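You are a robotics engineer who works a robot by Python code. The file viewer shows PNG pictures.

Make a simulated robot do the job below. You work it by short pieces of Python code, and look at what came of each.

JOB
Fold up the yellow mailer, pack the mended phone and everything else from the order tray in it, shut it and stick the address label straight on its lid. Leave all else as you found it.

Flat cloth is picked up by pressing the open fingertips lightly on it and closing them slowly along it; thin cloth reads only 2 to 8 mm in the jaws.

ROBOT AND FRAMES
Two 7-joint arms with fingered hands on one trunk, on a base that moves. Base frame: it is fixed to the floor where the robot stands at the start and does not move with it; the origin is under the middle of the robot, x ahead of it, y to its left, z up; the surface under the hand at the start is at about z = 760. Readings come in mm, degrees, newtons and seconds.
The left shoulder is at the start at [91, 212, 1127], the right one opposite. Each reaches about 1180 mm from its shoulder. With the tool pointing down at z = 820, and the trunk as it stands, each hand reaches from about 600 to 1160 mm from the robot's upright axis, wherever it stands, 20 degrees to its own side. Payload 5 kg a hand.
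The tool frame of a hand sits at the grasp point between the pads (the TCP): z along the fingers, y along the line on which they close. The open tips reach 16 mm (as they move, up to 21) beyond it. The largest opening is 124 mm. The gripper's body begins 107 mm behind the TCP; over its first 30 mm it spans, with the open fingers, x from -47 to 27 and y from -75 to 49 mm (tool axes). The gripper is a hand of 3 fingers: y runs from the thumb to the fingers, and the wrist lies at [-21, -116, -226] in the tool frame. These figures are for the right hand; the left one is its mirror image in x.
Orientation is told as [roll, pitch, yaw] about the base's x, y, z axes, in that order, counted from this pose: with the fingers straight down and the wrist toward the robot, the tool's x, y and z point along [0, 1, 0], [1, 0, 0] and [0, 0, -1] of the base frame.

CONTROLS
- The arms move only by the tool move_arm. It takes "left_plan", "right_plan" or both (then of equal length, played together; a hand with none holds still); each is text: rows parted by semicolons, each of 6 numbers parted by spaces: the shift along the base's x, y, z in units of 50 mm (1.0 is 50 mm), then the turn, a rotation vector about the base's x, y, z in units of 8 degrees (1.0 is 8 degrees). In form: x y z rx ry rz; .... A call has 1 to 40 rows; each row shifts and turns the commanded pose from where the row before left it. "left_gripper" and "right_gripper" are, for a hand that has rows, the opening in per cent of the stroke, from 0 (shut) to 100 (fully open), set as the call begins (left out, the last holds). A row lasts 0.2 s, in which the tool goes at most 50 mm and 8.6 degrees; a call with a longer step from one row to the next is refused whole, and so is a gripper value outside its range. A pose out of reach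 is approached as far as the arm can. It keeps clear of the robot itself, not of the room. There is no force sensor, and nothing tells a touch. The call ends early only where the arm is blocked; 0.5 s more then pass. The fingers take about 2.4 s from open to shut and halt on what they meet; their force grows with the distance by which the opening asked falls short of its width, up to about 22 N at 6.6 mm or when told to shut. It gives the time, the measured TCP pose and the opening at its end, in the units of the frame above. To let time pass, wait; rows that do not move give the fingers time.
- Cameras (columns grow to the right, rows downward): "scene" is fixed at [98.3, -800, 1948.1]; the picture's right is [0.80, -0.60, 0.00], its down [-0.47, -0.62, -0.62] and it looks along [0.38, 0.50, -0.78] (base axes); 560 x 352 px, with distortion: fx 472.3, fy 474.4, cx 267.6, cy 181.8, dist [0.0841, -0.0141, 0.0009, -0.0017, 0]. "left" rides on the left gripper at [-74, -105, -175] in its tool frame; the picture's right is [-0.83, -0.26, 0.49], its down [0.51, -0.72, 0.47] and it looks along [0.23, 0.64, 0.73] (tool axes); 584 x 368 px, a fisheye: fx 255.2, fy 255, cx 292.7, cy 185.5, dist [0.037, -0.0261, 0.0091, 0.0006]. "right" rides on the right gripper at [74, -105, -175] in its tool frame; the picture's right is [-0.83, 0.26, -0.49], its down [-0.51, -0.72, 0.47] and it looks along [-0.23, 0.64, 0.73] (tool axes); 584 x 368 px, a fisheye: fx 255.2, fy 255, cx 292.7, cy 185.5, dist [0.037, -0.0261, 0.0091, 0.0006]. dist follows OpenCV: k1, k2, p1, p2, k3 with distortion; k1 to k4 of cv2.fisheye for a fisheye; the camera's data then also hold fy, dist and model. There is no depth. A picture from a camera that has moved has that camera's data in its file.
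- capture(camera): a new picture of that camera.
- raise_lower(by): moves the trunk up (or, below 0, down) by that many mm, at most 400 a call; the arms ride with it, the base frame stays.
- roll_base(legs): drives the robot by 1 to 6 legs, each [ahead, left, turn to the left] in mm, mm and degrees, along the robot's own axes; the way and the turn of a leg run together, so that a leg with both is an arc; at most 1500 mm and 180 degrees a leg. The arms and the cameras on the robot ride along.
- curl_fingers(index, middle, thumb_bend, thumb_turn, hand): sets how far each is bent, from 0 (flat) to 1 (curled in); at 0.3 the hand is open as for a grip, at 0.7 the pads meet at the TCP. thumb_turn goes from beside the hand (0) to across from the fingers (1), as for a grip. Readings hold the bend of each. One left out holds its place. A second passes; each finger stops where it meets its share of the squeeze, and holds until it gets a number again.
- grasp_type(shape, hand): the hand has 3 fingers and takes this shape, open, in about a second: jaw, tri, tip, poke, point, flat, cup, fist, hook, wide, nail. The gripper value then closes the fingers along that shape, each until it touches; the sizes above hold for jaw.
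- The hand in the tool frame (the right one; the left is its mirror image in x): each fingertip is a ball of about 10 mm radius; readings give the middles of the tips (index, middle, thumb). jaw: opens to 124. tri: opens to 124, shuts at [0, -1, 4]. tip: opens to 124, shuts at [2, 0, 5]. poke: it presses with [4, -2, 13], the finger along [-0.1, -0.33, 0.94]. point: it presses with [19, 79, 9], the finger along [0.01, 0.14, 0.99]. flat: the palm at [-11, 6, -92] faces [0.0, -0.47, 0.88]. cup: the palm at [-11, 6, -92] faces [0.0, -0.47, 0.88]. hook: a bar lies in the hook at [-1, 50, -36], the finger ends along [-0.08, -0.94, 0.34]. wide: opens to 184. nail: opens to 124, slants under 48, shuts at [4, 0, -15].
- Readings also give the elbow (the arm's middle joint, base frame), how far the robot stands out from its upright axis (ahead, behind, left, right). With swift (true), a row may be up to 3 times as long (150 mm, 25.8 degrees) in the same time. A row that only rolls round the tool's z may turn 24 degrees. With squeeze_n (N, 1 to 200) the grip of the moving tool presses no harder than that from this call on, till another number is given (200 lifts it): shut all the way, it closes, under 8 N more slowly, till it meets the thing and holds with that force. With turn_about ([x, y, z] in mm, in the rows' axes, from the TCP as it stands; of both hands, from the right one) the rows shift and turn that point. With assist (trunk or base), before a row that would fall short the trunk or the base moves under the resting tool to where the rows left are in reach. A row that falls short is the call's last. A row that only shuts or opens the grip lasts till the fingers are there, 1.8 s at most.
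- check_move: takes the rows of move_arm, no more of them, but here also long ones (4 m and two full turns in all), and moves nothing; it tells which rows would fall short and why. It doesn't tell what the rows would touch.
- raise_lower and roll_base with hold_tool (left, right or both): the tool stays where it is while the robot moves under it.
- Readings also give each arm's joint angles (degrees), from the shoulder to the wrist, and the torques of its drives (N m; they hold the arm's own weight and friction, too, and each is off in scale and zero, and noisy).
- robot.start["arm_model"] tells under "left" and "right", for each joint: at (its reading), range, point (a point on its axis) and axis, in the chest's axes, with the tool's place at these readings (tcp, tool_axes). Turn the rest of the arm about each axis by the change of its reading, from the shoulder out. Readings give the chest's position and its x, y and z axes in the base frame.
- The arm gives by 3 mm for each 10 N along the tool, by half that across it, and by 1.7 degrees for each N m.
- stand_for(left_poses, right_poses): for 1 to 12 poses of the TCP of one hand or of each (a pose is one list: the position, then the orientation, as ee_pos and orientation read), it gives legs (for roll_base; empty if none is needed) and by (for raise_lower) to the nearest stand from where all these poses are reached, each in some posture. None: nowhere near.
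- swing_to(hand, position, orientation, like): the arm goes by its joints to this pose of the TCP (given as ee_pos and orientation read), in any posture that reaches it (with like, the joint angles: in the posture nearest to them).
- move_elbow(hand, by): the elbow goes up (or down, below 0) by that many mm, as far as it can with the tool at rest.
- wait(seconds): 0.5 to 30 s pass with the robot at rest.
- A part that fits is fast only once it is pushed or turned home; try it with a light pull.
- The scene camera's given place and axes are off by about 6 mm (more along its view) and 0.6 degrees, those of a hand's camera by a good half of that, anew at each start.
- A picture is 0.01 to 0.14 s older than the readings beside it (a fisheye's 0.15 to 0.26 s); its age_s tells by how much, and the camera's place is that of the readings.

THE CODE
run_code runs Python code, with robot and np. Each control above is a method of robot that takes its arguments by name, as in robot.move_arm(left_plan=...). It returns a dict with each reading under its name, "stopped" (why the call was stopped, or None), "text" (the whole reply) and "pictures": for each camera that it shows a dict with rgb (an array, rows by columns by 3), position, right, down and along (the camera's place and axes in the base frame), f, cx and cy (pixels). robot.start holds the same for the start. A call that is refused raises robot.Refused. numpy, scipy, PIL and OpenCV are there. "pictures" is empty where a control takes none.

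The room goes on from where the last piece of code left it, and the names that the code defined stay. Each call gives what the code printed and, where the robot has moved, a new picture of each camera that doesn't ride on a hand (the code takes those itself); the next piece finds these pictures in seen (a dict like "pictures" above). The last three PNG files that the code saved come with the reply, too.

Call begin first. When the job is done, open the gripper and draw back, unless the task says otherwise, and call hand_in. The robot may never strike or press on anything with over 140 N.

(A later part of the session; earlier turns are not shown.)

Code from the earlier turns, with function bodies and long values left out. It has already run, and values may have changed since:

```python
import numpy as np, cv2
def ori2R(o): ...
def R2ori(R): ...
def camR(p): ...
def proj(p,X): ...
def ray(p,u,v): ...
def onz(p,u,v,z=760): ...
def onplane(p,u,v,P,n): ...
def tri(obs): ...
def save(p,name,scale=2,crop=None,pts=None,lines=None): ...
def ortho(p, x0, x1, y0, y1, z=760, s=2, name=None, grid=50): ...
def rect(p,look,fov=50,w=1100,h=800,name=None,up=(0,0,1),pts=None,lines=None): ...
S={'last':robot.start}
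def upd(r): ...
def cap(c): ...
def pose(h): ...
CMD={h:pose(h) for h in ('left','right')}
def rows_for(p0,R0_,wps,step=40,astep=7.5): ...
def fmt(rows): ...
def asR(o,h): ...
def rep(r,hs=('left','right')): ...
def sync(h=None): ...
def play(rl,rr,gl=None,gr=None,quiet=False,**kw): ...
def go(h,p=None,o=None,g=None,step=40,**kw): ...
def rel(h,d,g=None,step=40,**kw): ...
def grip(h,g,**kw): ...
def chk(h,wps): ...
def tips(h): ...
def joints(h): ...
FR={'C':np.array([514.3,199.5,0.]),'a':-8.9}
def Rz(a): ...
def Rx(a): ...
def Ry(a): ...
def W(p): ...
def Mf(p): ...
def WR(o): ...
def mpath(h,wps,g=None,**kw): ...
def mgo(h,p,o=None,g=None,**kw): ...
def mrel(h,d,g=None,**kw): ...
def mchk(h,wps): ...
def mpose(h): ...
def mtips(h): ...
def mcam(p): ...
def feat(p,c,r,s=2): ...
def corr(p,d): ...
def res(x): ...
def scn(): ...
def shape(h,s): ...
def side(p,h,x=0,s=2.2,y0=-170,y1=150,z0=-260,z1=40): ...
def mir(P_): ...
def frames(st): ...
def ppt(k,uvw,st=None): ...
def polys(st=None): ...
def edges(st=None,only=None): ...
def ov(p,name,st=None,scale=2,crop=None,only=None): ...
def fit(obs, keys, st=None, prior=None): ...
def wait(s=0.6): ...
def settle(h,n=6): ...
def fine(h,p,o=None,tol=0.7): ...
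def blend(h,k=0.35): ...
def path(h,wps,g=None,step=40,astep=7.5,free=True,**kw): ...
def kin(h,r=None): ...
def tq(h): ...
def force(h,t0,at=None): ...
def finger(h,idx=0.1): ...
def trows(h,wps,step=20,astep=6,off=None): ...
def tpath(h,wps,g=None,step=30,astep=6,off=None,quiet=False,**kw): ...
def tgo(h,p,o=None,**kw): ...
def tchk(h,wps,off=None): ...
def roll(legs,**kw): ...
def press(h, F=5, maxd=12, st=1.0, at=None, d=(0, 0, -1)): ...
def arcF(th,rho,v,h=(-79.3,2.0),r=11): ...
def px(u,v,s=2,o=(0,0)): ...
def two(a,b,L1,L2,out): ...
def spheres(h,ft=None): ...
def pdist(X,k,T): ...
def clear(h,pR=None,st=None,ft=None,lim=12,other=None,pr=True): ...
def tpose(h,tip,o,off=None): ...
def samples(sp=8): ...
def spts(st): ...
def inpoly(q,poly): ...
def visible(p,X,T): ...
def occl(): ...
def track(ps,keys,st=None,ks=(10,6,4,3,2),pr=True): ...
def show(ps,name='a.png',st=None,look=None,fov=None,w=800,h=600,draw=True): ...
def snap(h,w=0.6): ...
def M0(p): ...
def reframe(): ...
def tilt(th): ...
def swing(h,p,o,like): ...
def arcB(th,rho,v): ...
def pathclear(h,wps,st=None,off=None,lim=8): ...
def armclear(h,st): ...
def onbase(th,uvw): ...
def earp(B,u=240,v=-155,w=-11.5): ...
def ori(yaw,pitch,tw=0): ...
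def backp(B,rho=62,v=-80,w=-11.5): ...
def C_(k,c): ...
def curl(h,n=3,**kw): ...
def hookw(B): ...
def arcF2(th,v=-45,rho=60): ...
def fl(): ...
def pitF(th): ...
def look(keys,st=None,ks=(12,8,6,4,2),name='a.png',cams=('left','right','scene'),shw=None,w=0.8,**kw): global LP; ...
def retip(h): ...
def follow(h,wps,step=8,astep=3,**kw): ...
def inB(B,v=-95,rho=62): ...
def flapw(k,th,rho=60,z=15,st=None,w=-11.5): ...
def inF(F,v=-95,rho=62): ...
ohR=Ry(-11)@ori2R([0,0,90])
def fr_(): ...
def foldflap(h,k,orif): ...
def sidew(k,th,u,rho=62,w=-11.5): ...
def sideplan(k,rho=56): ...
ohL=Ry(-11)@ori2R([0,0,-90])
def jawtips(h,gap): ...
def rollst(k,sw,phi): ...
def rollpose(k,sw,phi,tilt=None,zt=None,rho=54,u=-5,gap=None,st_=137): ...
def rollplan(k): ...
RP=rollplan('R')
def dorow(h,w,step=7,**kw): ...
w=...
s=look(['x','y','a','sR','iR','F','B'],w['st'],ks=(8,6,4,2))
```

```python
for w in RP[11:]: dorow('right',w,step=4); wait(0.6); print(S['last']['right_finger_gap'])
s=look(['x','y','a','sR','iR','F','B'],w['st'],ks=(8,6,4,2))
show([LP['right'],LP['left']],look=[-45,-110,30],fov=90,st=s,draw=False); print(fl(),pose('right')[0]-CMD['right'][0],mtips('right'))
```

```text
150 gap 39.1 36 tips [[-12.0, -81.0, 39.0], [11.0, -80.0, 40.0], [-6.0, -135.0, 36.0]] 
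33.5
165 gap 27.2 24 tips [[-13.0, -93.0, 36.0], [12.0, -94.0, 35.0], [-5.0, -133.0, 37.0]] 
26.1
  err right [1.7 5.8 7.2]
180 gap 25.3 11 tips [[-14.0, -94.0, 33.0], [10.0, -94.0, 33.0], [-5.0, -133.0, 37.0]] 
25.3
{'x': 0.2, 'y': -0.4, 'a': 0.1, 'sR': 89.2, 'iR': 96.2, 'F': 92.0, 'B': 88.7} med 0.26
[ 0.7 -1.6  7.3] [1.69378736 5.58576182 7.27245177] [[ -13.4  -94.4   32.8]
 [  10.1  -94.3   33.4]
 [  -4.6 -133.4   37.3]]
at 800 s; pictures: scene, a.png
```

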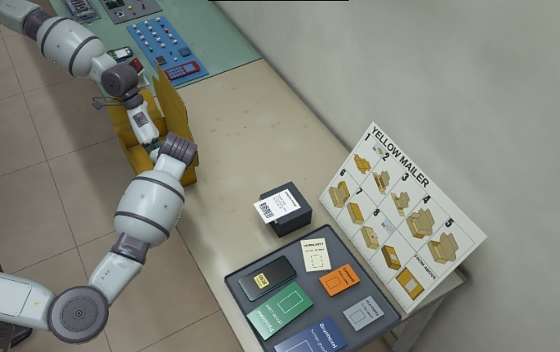

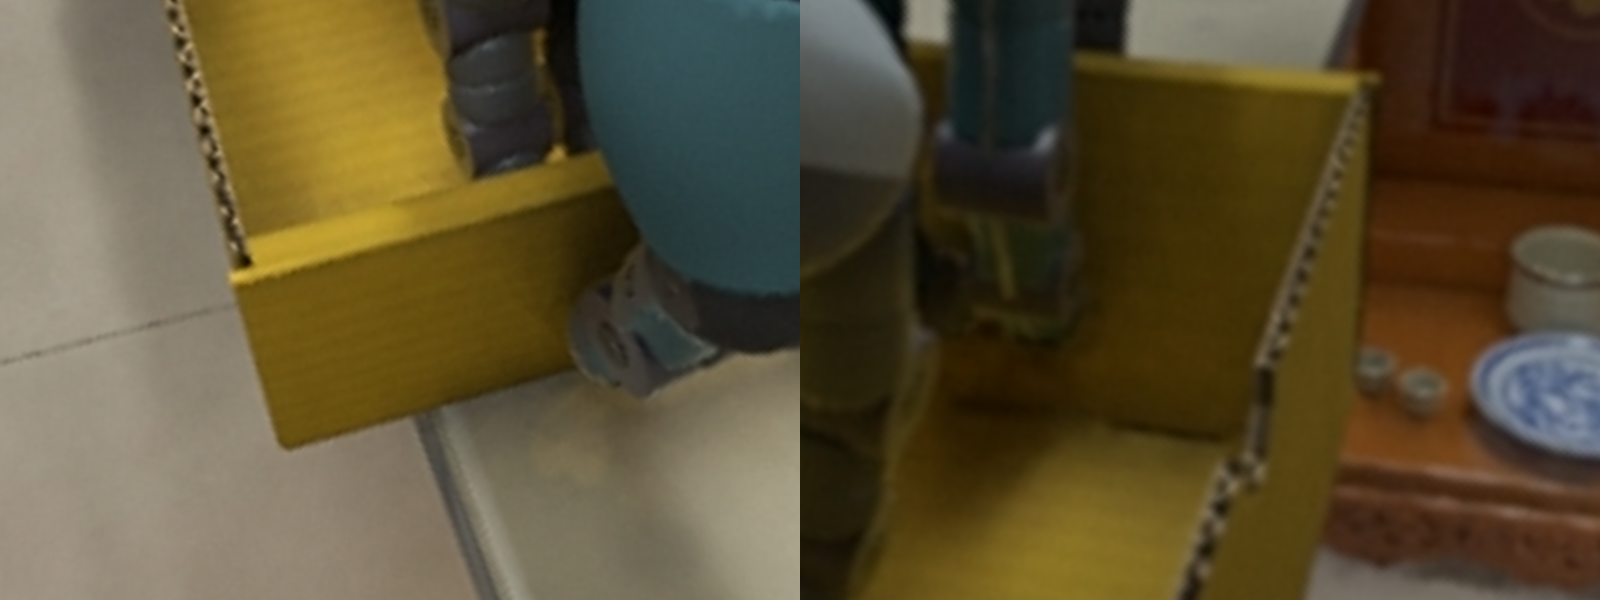

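```python
e=Mf(pose('right')[0])-Mf(CMD['right'][0]); print(e)
mrel('right',[0,e[1]*0.7,e[2]],step=3,free=False); print(S['last']['right_finger_gap'],mtips('right').round().tolist())
for i in range(4):
    mrel('right',[0,-0.7,1.0],step=3,free=False,quiet=True); wait(0.5); print(S['last']['right_finger_gap'],mtips('right').round().tolist(),(pose('right')[0]-CMD['right'][0]).round(1),fl())
    if S['last']['right_finger_gap']<16: break
s=look(['x','y','a','sR','iR'],dict(s,tR=90,iR=80),ks=(6,4,2))
q=rect(LP['left'],W([-45,-110,20]),fov=45,w=1000,h=750,name='a.png',lines=[(W([-58,-117,2.5]),W([-26,-117,2.5]))])
```

```text
[0.88365823 5.76964461 7.27245177]
t=801.0 stop=None | r [400.3, 95.3, 799.8] [-0.3, 3.4, 82.1] gap 23.7
  err right [0.3 2.2 2.2]
23.7 [[-14.0, -95.0, 36.0], [9.0, -94.0, 35.0], [-6.0, -133.0, 40.0]]
23.9 [[-14.0, -95.0, 36.0], [9.0, -94.0, 36.0], [-5.0, -133.0, 40.0]] [0.5 2.8 1.3] [-0.8 -1.8  6.9]
23.8 [[-13.0, -97.0, 36.0], [10.0, -96.0, 35.0], [-5.0, -135.0, 40.0]] [ 1.1  1.8 -0. ] [-0.9 -2.4  8. ]
23.8 [[-14.0, -98.0, 36.0], [9.0, -96.0, 35.0], [-6.0, -136.0, 40.0]] [-0.2  1.8 -0.7] [-1.5 -2.7  7.9]
23.1 [[-14.0, -98.0, 35.0], [10.0, -98.0, 34.0], [-6.0, -135.0, 38.0]] [-0.1  2.  -2.9] [-1.7 -2.6  7.6]
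{'x': 0.8, 'y': -2.3, 'a': -0.3, 'sR': 89.4, 'iR': 69.0} med 0.24
at 806 s; pictures: scene, a.png
```

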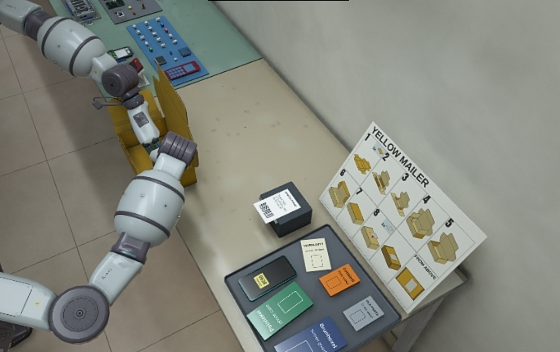

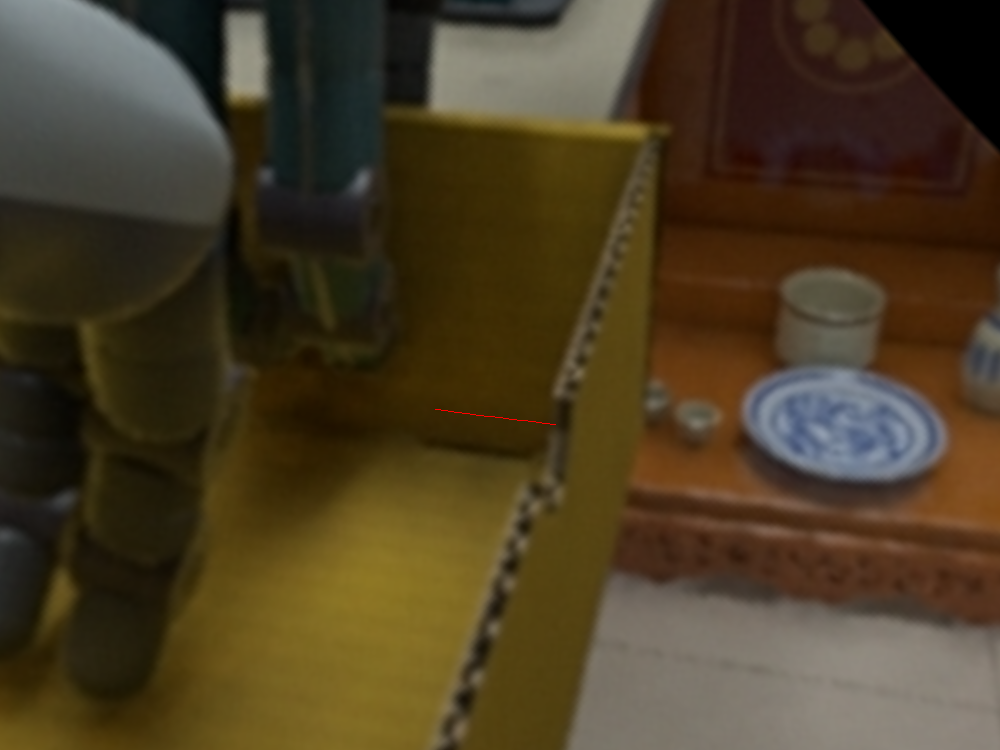

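```python
def stat(h): print('gap',S['last'][h+'_finger_gap'],mtips(h).round().tolist(),'err',((pose(h)[0]-CMD[h][0])@Rz(FR['a'])).round(1),mpose(h)[1])
mrel('right',[0,1.5,-2],g=0,free=False,quiet=True); wait(1); stat('right')
th=np.array(S['last']['right_fingertips'][2]); c=Mf(CMD['right'][0]+CMD['right'][1]@th)
for tl in (0,4,8):
    tgo('right',c,[0,-tl,90],off=th,astep=1.5,free=False,quiet=True); wait(0.8); stat('right')
    if S['last']['right_finger_gap']<15: break
q=rect(snap('left'),W([-45,-110,20]),fov=45,w=1000,h=750,name='a.png',lines=[(W([-58,-119,2.5]),W([-26,-119,2.5]))])
```

```text
gap 22.6 [[-15.0, -99.0, 34.0], [9.0, -99.0, 33.0], [-6.0, -135.0, 38.0]] err [-0.5  0.4 -1.3] [ 0.1  3.9 90.2]
gap 17.6 [[-14.0, -102.0, 36.0], [9.0, -103.0, 35.0], [-6.0, -135.0, 38.0]] err [ 0.2 -0.9 -1.4] [ 0.1 -0.1 90.2]
gap 16.3 [[-14.0, -104.0, 37.0], [9.0, -103.0, 38.0], [-6.0, -133.0, 37.0]] err [ 0.3 -0.5 -2.7] [ 0.1 -3.8 90.1]
gap 15.8 [[-13.0, -108.0, 39.0], [11.0, -107.0, 39.0], [-4.0, -134.0, 37.0]] err [ 0.9 -2.3 -3.4] [ 0.2 -7.6 90.1]
at 813 s; pictures: scene, a.png
```

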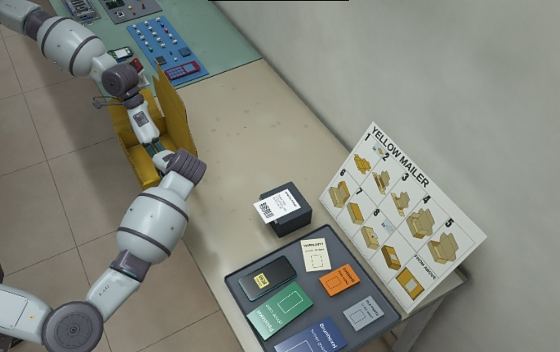

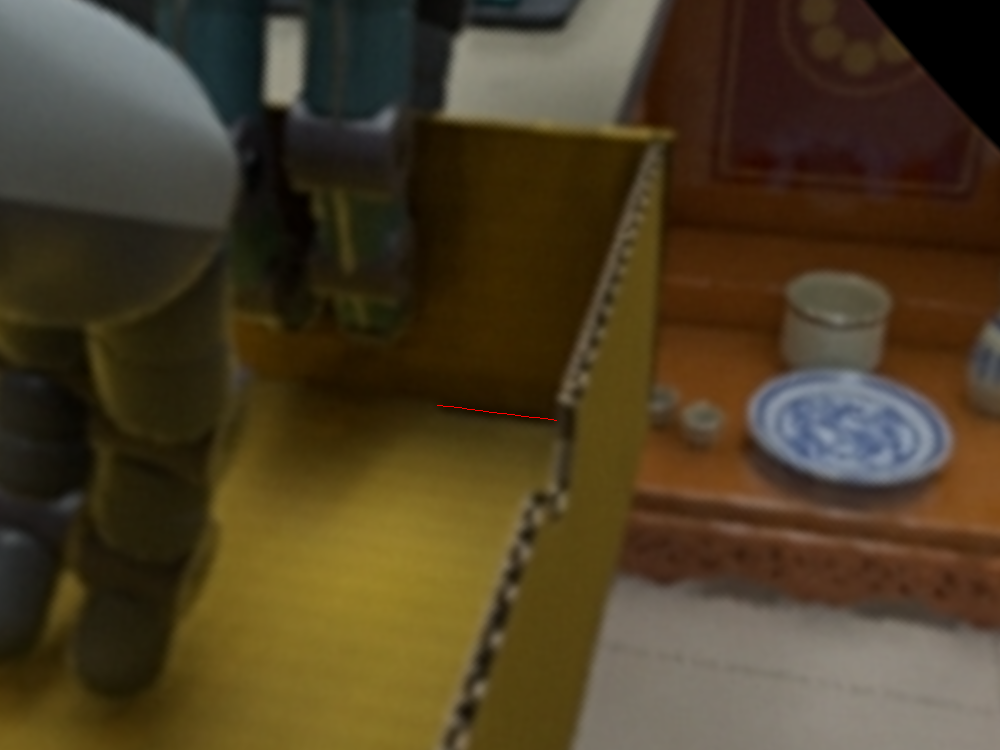

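```python
tgo('right',c+[0,0,-3],[0,-1,90],off=th,astep=1.5,free=False,quiet=True); wait(0.8); stat('right')
grip('right',35,quiet=True); wait(1.5); stat('right')
mrel('right',[0,-2,0],free=False,quiet=True); blend('right',1)
mrel('right',[0,0,75],step=12)
s=look(['x','y','a','sR','iR','F','B'],dict(s,tR=90,iR=90),ks=(6,4,2))
show([LP['right'],LP['left']],look=[-20,-110,30],fov=120,st=s,draw=False)
```

```text
gap 11.8 [[-12.0, -106.0, 36.0], [11.0, -107.0, 38.0], [-6.0, -131.0, 37.0]] err [ 0.4 -1.5  0.7] [-0.2 -1.  90. ]
gap 44.1 [[-13.0, -88.0, 34.0], [11.0, -88.0, 34.0], [-6.0, -152.0, 35.0]] err [-0.6 -0.6  0.1] [-0.1 -0.9 90.1]
t=822.1 stop=None | r [399.1, 89.5, 873.6] [-0.1, -0.9, 81.9] gap 44.1
{'x': 0.5, 'y': 2.5, 'a': -0.3, 'sR': 89.6, 'iR': 21.8, 'F': 91.9, 'B': 88.7} med 0.25
at 823 s; pictures: scene, a.png
```

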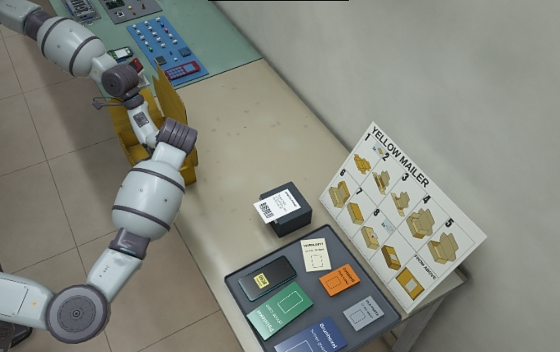

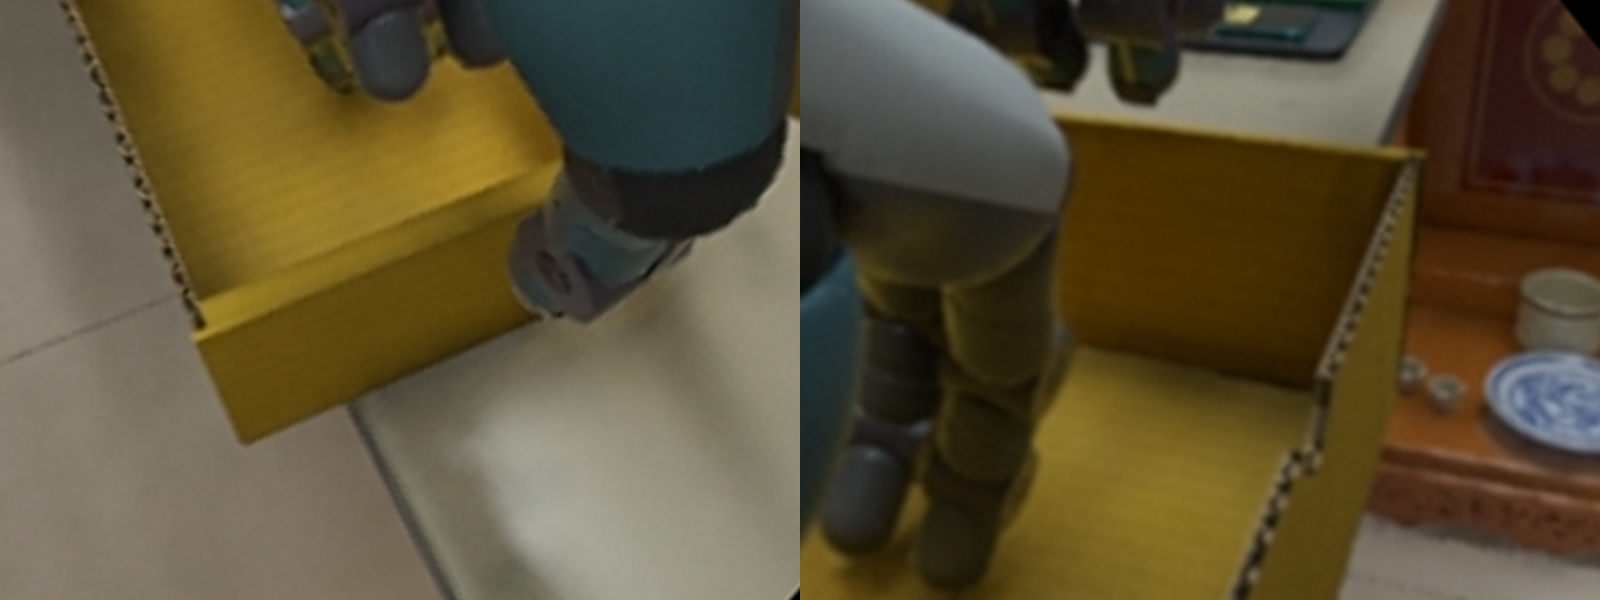

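```python
s.update(tR=90.,iR=90.,sR=90.); ST=dict(s); ST['y']=1.0; reframe()
mrel('right',[0,-40,40])
mrel('left',[0,0,14],free=False); blend('left',1)
wl=[([0,30,60],ohL),([-5,30,175],None),([-30,260,210],[0,-25,-90])]
pathclear('left',wl,off=[0,0,0],lim=10); mpath('left',wl,step=20,g=50)
wr=[([-5,-38,150],ohR),([10,-38,45],None)]
pathclear('right',wr,off=[0,0,0],lim=10); mpath('right',wr,g=48,step=20); mgo('right',[10,-38,28],step=8)
press('right',9,maxd=22,at=lambda:tips('right')[:2].mean(0))
ST=look(['x','y','a','sL','B','F'],shw=('right','left')); reframe()
RP=rollplan('L')
for w in RP:
    print(w['sw'],w['phi'],end=' '); clear('left',(W(w['p']),WR(w['R'])),w['st'],ft=jawtips('left',w['gap']),lim=0 if w['phi']>20 else 45)
mchk('left',[(RP[0]['p']+[0,35,0],RP[0]['R'])]+[(w['p'],w['R']) for w in RP]);
```

```text
frame [-91.4  -2.1] 1.1
t=823.8 stop=None | r [391.1, 50.7, 913.2] [-0.2, -0.9, 81.9] gap 44.1
t=824.4 stop=None | l [436.2, 241.1, 789.7] [10.9, 0.0, -96.5] gap 58.9
clear {}
t=829.0 stop=None | l [432.1, 467.9, 971.6] [0.1, -24.8, -98.2] gap 61.1
  err left [ 1.5 -2.7  2.1]
clear {}
t=832.7 stop=None | r [428.1, 169.2, 803.7] [-10.7, -0.1, 81.5] gap 57.9
t=833.7 stop=None | r [428.3, 170.3, 788.2] [-10.7, -0.1, 81.5] gap 57.9
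press right steps 11 f [ 4.4  1.3 10.1] cmd [ 10.6 -37.8  15.2] tips [[4.5, 2.8, 15.2], [28.2, 2.3, 19.5], [10.7, -77.7, 17.2]]
{'x': -0.3, 'y': 1.1, 'a': -0.2, 'sL': 49.0, 'B': 88.8, 'F': 92.2} med 0.25
frame [-91.8  -1.1] 0.9
60 0 {'tL-index': 44, 'tL-middle': 44, 'iL-index': 1, 'iL-middle': 1, 'table-thumb': 38, 'dphone-thumb': 37, 'dphone-cam': 32, 'dphone-palm': 33, 'dphone-wrist': -11}
72 6 {'tL-index': 44, 'tL-middle': 44, 'iL-index': 0, 'iL-middle': 0, 'dphone-wrist': 22}
84 12 {'tL-index': 44, 'tL-middle': 44, 'iL-index': 0, 'iL-middle': 0}
91 22 {}
91 40 {}
91 56 {}
91 72 {}
91 90 {'other:middle-middle': 36}
91 105 {'other:middle-middle': 30}
91 120 {'other:middle-middle': 28}
91 135 {'other:middle-middle': 29}
91 150 {'other:middle-middle': 29}
91 165 {'other:middle-middle': 32}
91 180 {'bL-middle': -4, 'other:middle-middle': 40}
every row is in reach
left fingertips at the last pose, as now bent (base frame): [[421.0, 291.0, 782.0], [444.0, 287.0, 782.0], [441.0, 371.0, 790.0]]
at 840 s; pictures: scene, a.png
```

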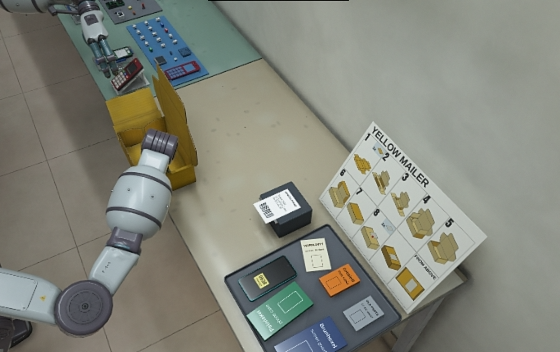

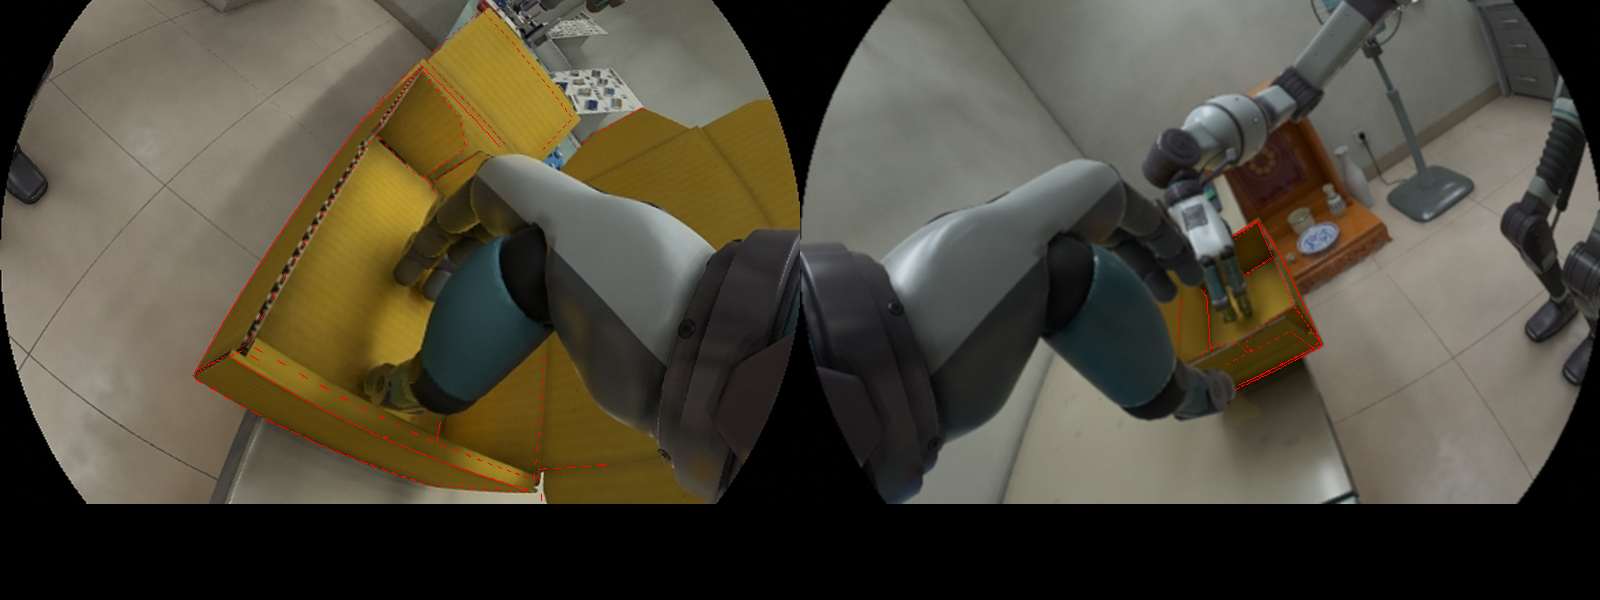

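```python
s=track(list(LP.values()),['sL','iL'],dict(ST,sL=58,iL=3),ks=(8,6,4,2)); show([LP['right'],LP['scene']],st=s,look=[0,170,80],fov=140); print(ppt('iL',(0,285),s))
ST.update(sL=s['sL'],iL=s['iL'])
RP=[rollpose('L',sw,phi,t,gap=62,rho=r) for sw,phi,t,r in ((56,4,34,66),(66,7,34,63),(76,10,35,60),(85,14,36,56),(91,22,38,54))]+rollplan('L')[4:]
for w in RP[:5]:
    print(w['sw'],w['phi'],end=' '); clear('left',(W(w['p']),WR(w['R'])),w['st'],ft=jawtips('left',w['gap']),lim=60)
pathclear('left',[(RP[0]['p']+[0,35,40],RP[0]['R']),(RP[0]['p']+[0,30,0],None)],off=[0,0,0],lim=60);
```

```text
{'sL': 49.2, 'iL': 23.5} med 0.25
[  0.         201.99537182 137.99152551]
56 4 {'tL-index': 56, 'tL-middle': 56, 'iL-index': -2, 'iL-middle': -2, 'dphone-thumb': 53}
66 7 {'sL-index': 59, 'sL-middle': 59, 'tL-index': 53, 'tL-middle': 53, 'iL-index': 0, 'iL-middle': 0}
76 10 {'sL-index': 57, 'sL-middle': 57, 'tL-middle': 50, 'tL-index': 50, 'iL-index': 0, 'iL-middle': 0}
85 14 {'sL-thumb': 60, 'sL-index': 53, 'sL-middle': 53, 'tL-thumb': 59, 'tL-middle': 46, 'tL-index': 46, 'iL-thumb': 59, 'iL-index': 0, 'iL-middle': 0}
91 22 {'fL-index': 58, 'fL-thumb': 53, 'bL-thumb': 59, 'bL-middle': 57, 'eL-palm': 58, 'sL-middle': 51, 'sL-index': 51, 'sL-thumb': 43, 'tL-thumb': 43, 'tL-middle': 44, 'tL-index': 44, 'iL-thumb': 44, 'iL-index': 1, 'iL-middle': 1}
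clear {'iL-index': 33, 'iL-middle': 33, 'dphone-thumb': 30}
at 840 s; pictures: a.png
```

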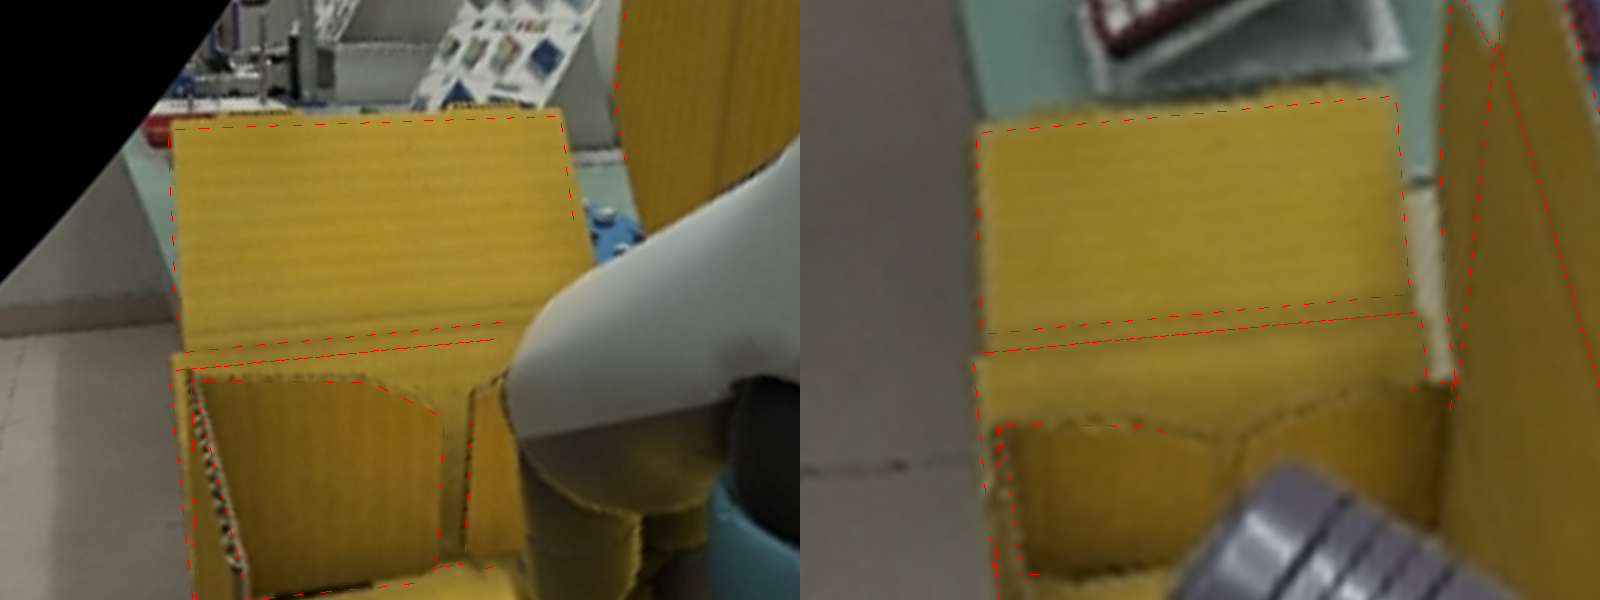

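```python
ST.update(sL=60.,iL=2.)
mpath('left',[(RP[0]['p']+[0,22,60],RP[0]['R']),(RP[0]['p']+[0,20,0],None)],g=50,step=15)
for w in RP[:9]: dorow('left',w)
s=look(['x','y','a','sL','iL','F'],w['st'],ks=(8,6,4,2))
show([LP['right'],LP['left']],look=[-60,85,78],fov=110,draw=False); print(fr_())
```

```text
t=843.3 stop=None | l [457.2, 476.6, 861.2] [-0.2, -33.9, -98.7] gap 61.1
  err left [-0.6 -2.4 -1.8]
4 gap 61.1 62 tips [[-14.0, 216.0, 124.0], [10.0, 215.0, 123.0], [-4.0, 285.0, 79.0]] 
7 gap 61.1 62 tips [[-14.0, 188.0, 136.0], [10.0, 187.0, 135.0], [-5.0, 257.0, 92.0]] 
10 gap 61.1 62 tips [[-12.0, 159.0, 142.0], [12.0, 158.0, 141.0], [-3.0, 227.0, 95.0]] 
14 gap 61.2 62 tips [[-12.0, 134.0, 143.0], [13.0, 134.0, 142.0], [-3.0, 201.0, 96.0]] 
22 gap 61.2 62 tips [[-14.0, 113.0, 140.0], [10.0, 112.0, 141.0], [-6.0, 178.0, 92.0]] 
40 gap 62.3 62 tips [[-14.0, 94.0, 134.0], [10.0, 95.0, 134.0], [-6.0, 159.0, 83.0]] 
56 gap 62.4 62 tips [[-14.0, 81.0, 125.0], [10.0, 83.0, 124.0], [-6.0, 148.0, 75.0]] 
72 gap 61.2 61 tips [[-14.0, 73.0, 112.0], [10.0, 72.0, 113.0], [-5.0, 139.0, 66.0]] 
90 gap 60.1 60 tips [[-13.0, 66.0, 95.0], [11.0, 67.0, 95.0], [-4.0, 140.0, 63.0]] 
{'x': -0.4, 'y': 0.1, 'a': 0.0, 'sL': 91.4, 'iL': 43.7, 'F': 92.7} med 0.27
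[ 3.2  0.5 10. ]
at 855 s; pictures: scene, a.png
```

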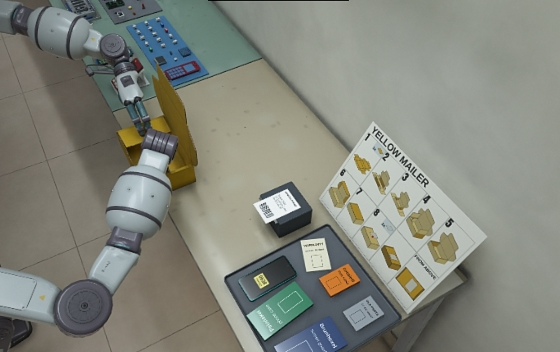

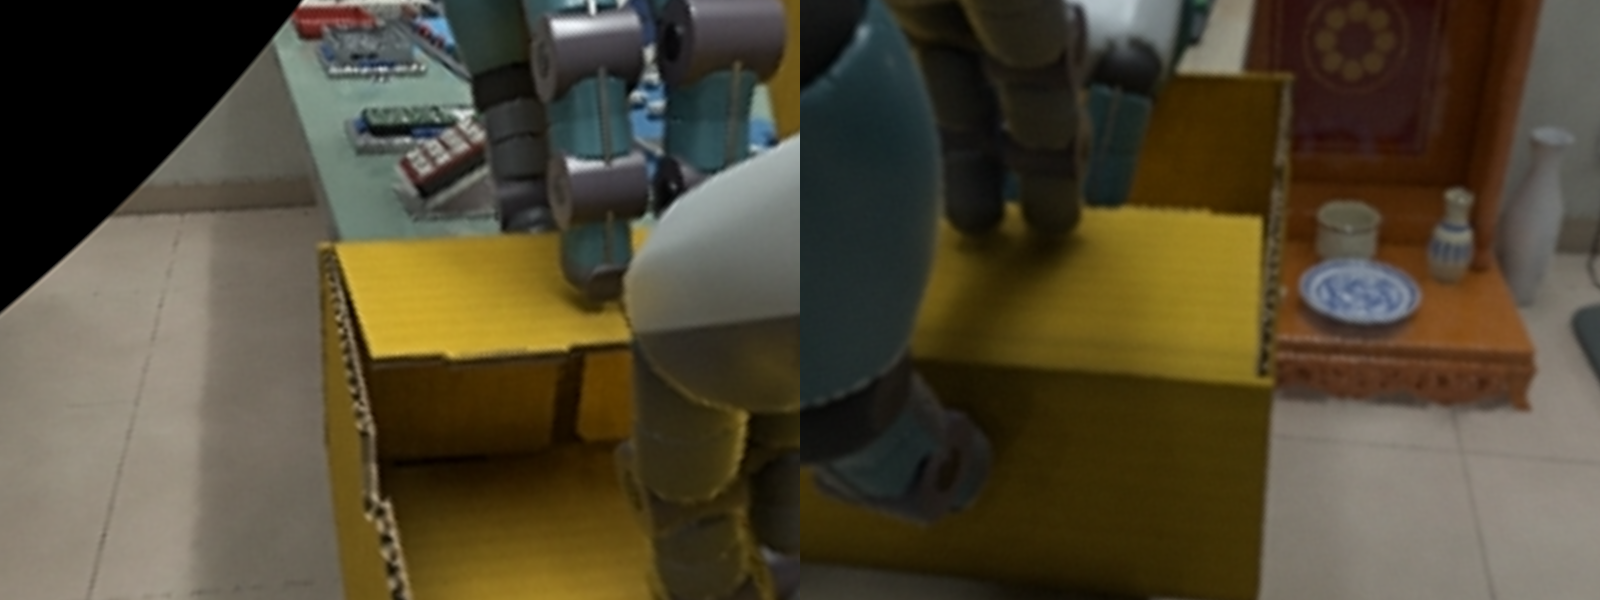

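```python
for w in RP[9:12]: dorow('left',w,step=5)
for w in (rollpose('L',91,148,zt=36,rho=57),rollpose('L',91,158,zt=32,rho=59)): dorow('left',w,step=4); wait(0.6)
stat('left')
th=np.array(S['last']['left_fingertips'][2]); 
mrel('left',[0,4,0],g=0,step=1,free=False,quiet=True); wait(1); stat('left')
th=np.array(S['last']['left_fingertips'][2]); c=Mf(CMD['left'][0]+CMD['left'][1]@th); print(c)
tl0=-mpose('left')[1][1]
for tl in (tl0+4,tl0+8,tl0+12):
    tgo('left',c,[0,-tl,-90],off=th,astep=1.5,free=False,quiet=True); wait(0.8); stat('left')
    if S['last']['left_finger_gap']<14: break
q=rect(snap('right'),W([-45,110,20]),fov=45,w=1000,h=750,name='a.png',lines=[(W([-58,117,2.5]),W([-26,117,2.5]))])
```

```text
105 gap 57.2 57 tips [[-14.0, 63.0, 80.0], [8.0, 62.0, 80.0], [-6.0, 137.0, 58.0]] 
120 gap 54.1 53 tips [[-13.0, 66.0, 65.0], [10.0, 65.0, 65.0], [-4.0, 137.0, 50.0]] 
135 gap 45.2 46 tips [[-13.0, 73.0, 51.0], [10.0, 72.0, 51.0], [-6.0, 135.0, 44.0]] 
148 gap 34.2 39 tips [[-14.0, 81.0, 38.0], [8.0, 80.0, 38.0], [-6.0, 134.0, 39.0]] 
158 gap 31.4 32 tips [[-16.0, 90.0, 32.0], [9.0, 88.0, 32.0], [-6.0, 134.0, 36.0]] 
gap 30.0 [[-14.0, 85.0, 29.0], [10.0, 86.0, 29.0], [-4.0, 135.0, 33.0]] err [ 0.3 -0.5 -0.5] [  0.    3.  -90.1]
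gap 24.4 [[-15.0, 94.0, 31.0], [8.0, 94.0, 30.0], [-6.0, 133.0, 34.0]] err [-1.6  0.3 -0.3] [  0.2   2.8 -90. ]
[ -4.6        133.02782498  33.87278052]
gap 20.8 [[-14.0, 97.0, 33.0], [10.0, 97.0, 33.0], [-5.0, 133.0, 34.0]] err [-0.3  0.5 -0.6] [  0.1  -1.  -90. ]
gap 16.6 [[-13.0, 101.0, 34.0], [11.0, 100.0, 34.0], [-6.0, 132.0, 33.0]] err [-0.1  1.5 -1.7] [ -0.2  -4.9 -89.9]
gap 16.1 [[-13.0, 102.0, 36.0], [11.0, 101.0, 36.0], [-5.0, 132.0, 32.0]] err [-0.6  1.3 -2.7] [  0.1  -9.1 -89.9]
at 870 s; pictures: scene, a.png
```

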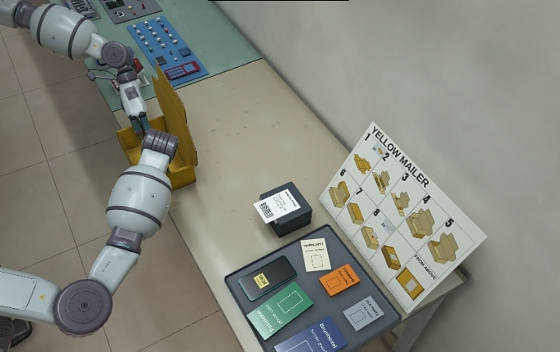

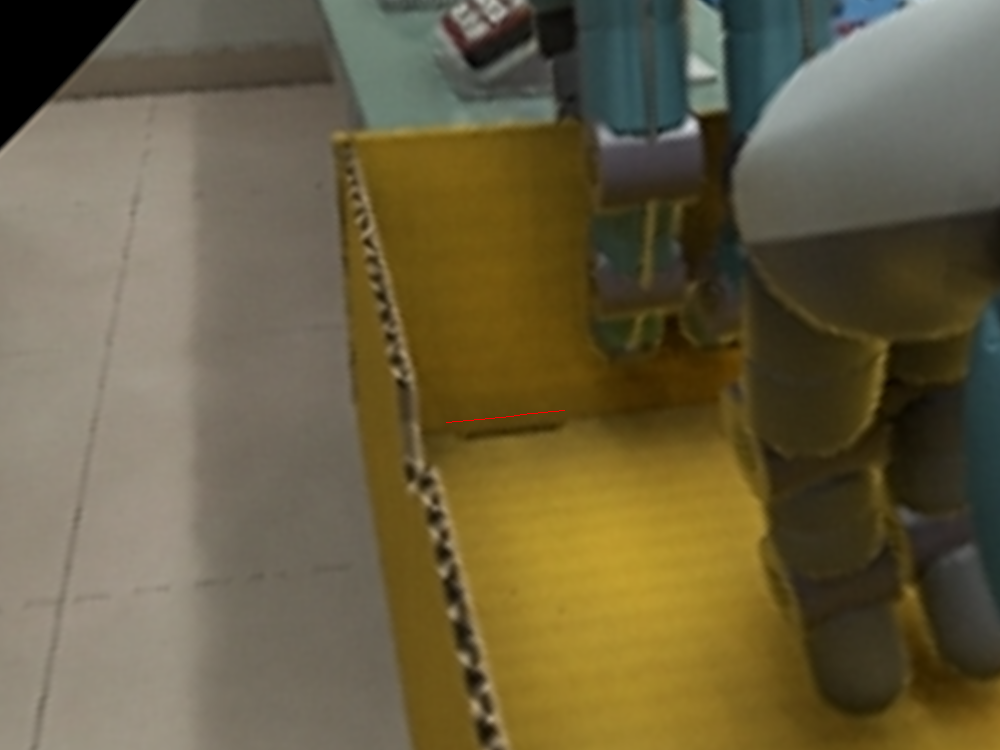

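```python
for tl,dz in ((13,-2),(6,-3),(0,-3)):
    tgo('left',c+[0,0,dz],[0,-tl,-90],off=th,astep=1.5,free=False,quiet=True); wait(0.8); stat('left')
q=rect(snap('right'),W([-45,110,20]),fov=45,w=1000,h=750,name='a.png',lines=[(W([-58,117,2.5]),W([-26,117,2.5]))])
```

```text
gap 12.8 [[-16.0, 105.0, 38.0], [8.0, 104.0, 38.0], [-6.0, 131.0, 32.0]] err [-1.6  2.3 -0.9] [  0.  -12.6 -90.2]
gap 10.6 [[-16.0, 106.0, 34.0], [8.0, 105.0, 35.0], [-7.0, 129.0, 32.0]] err [-1.9  2.1  0.8] [  0.2  -6.1 -90.1]
gap 10.5 [[-15.0, 107.0, 34.0], [9.0, 107.0, 34.0], [-5.0, 131.0, 34.0]] err [-0.8  2.9  3.1] [  0.2  -0.2 -89.9]
at 877 s; pictures: scene, a.png
```

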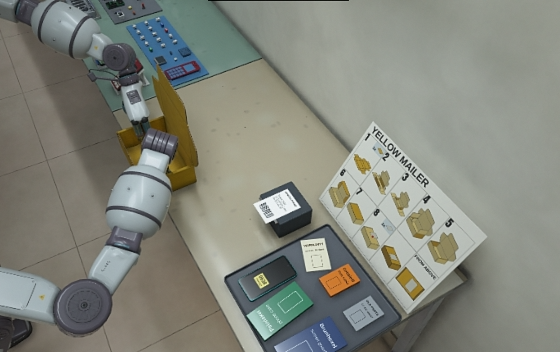

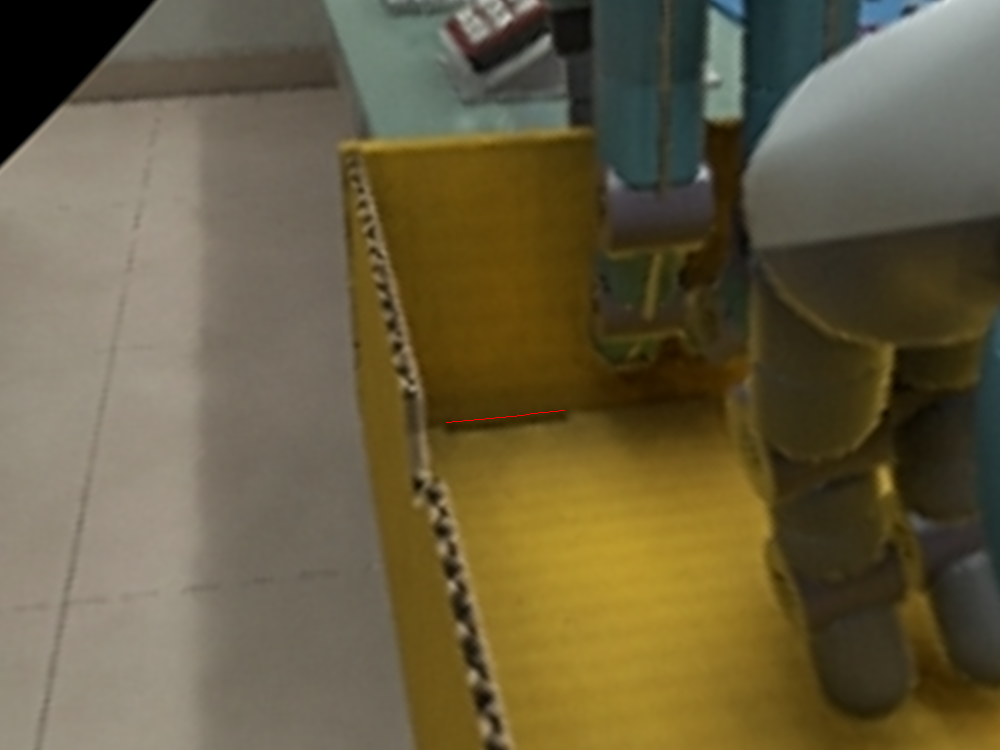

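```python
grip('left',35,quiet=True); wait(1.5); blend('left',1)
mrel('left',[0,0,80],step=12); mgo('left',[-40,130,150],[0,-10,-75])
mrel('right',[0,0,14],free=False); blend('right',1)
mgo('right',[-25,-45,130],Ry(-5)@ori2R([0,0,90]),step=15)
mgo('right',[-20,-90,110],[0,-10,75])
ST.update(sL=90.,tL=90.,iL=90.)
ST=look(['x','y','a','F','B','lid','sL','sR'],ks=(8,6,4,2)); reframe()
show([LP['right']],'a.png',look=[0,110,20],fov=130,w=1000,h=750,draw=False)
mgo('right',[-60,-230,160],[0,-10,70]); mgo('left',[-20,80,110],[0,-10,-75])
show([snap('left')],'b.png',look=[0,-110,20],fov=130,w=1000,h=750,draw=False)
```

```text
t=881.9 stop=None | l [431.3, 323.8, 873.8] [0.1, -0.2, -98.7] gap 44.6
t=883.2 stop=None | l [401.0, 344.6, 909.5] [0.0, -10.0, -83.7] gap 44.6
t=883.8 stop=None | r [428.0, 169.2, 788.8] [-10.6, -0.3, 81.5] gap 58.2
t=885.9 stop=None | r [390.3, 170.3, 889.6] [-5.4, 0.1, 81.4] gap 59.5
t=887.0 stop=None | r [387.9, 125.4, 871.8] [0.1, -9.9, 66.4] gap 59.5
{'x': -1.4, 'y': -2.5, 'a': 0.5, 'F': 92.2, 'B': 89.1, 'lid': -2.1, 'sL': 89.8, 'sR': 90.1} med 0.32
frame [-93.1  -3.6] 1.4
t=889.5 stop=None | r [328.5, -11.9, 919.0] [-0.3, -9.9, 62.0] gap 59.3
t=891.0 stop=None | l [412.3, 289.9, 870.6] [0.0, -10.0, -83.2] gap 44.6
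at 892 s; pictures: scene, a.png, b.png
```

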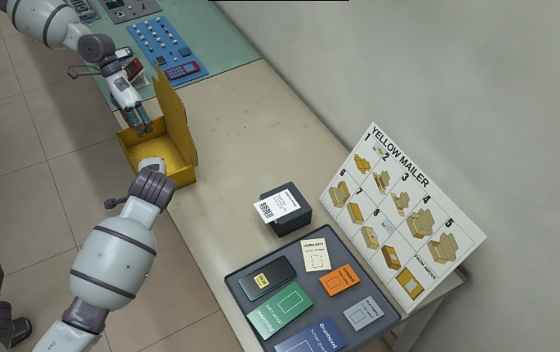

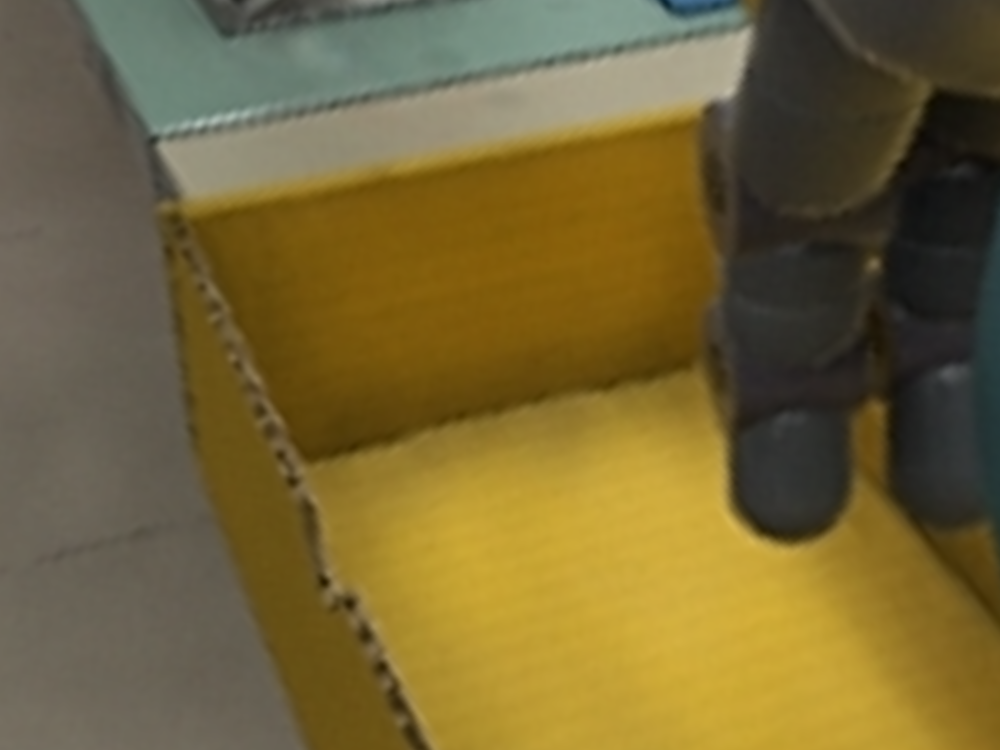

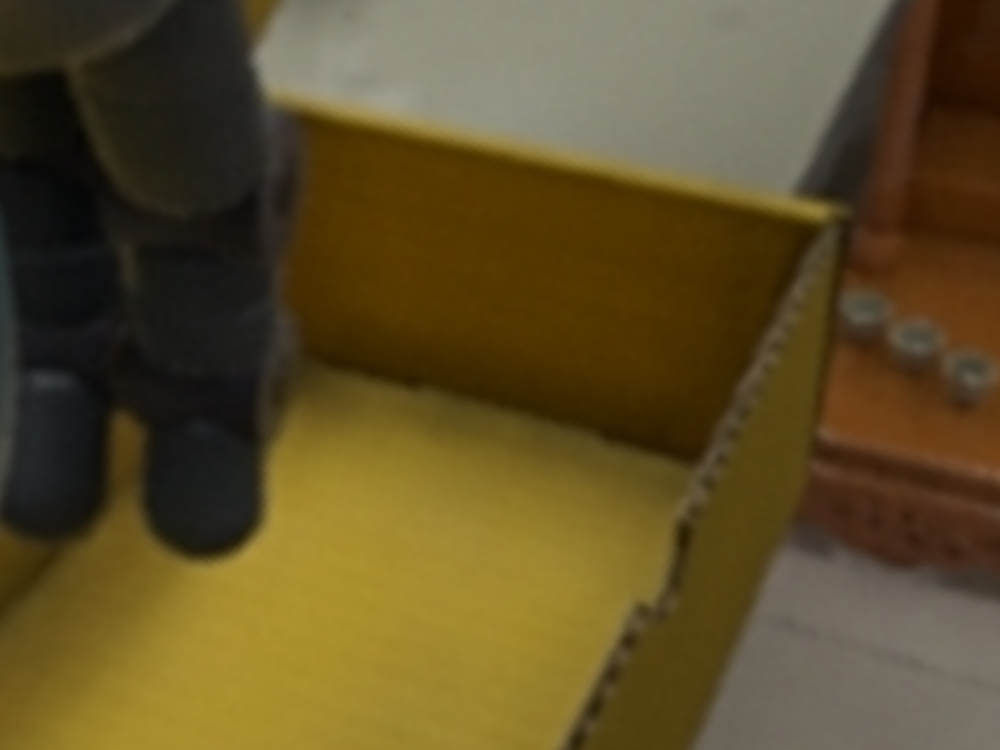

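```python
mgo('right',[-100,-330,200],[0,-5,30],g=100)
o2=Ry(-14)@ori2R([0,0,-86])
wl=[([-110,30,125],o2),([-120,0,35],None)]
mpath('left',wl[:1],g=100); wait(1.5); pathclear('left',wl[1:],off=[0,0,0],lim=10); mpath('left',wl[1:],step=20)
mgo('left',[-106,0,35],step=6); print(mtips('left'))
mgo('left',[-42,0,35],step=5); print(mtips('left'))
mgo('left',[-80,0,45],step=10); mgo('left',[-90,120,170],[0,-5,-60])
ST=look(['x','y','a','B','lid'],dict(ST,x=58),ks=(20,14,10,6,4,2),shw=('left','scene')); reframe()
```

```text
t=893.4 stop=None | r [272.7, -105.9, 957.3] [0.0, -5.2, 21.8] gap 122.3
  err right [-2.  -1.1 -2.2]
t=895.1 stop=None | l [316.2, 251.9, 884.2] [14.1, -0.8, -94.2] gap 118.1
clear {'F-middle': 6}
t=899.1 stop=None | l [301.7, 225.8, 793.2] [14.1, -0.8, -94.2] gap 118.0
t=900.7 stop=None | l [315.4, 224.1, 793.0] [14.1, -0.8, -94.2] gap 118.0
[[-109.3  -69.8   27.8]
 [ -84.4  -69.    34.1]
 [-110.7   72.8   31.3]]
t=903.8 stop=None | l [380.3, 212.7, 794.3] [13.8, -0.9, -94.2] gap 118.0
[[-43.5 -72.   29.3]
 [-18.5 -71.1  35.4]
 [-44.9  70.6  32.5]]
t=905.2 stop=None | l [341.9, 219.6, 804.1] [13.8, -0.8, -94.2] gap 118.0
t=907.6 stop=None | l [348.6, 339.5, 930.7] [-0.1, -5.1, -68.3] gap 118.0
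{'x': 57.0, 'y': 7.0, 'a': 9.7, 'B': 90.1, 'lid': -3.4} med 0.25
frame [-36.4   4.7] 11.1
at 909 s; pictures: scene, a.png
```

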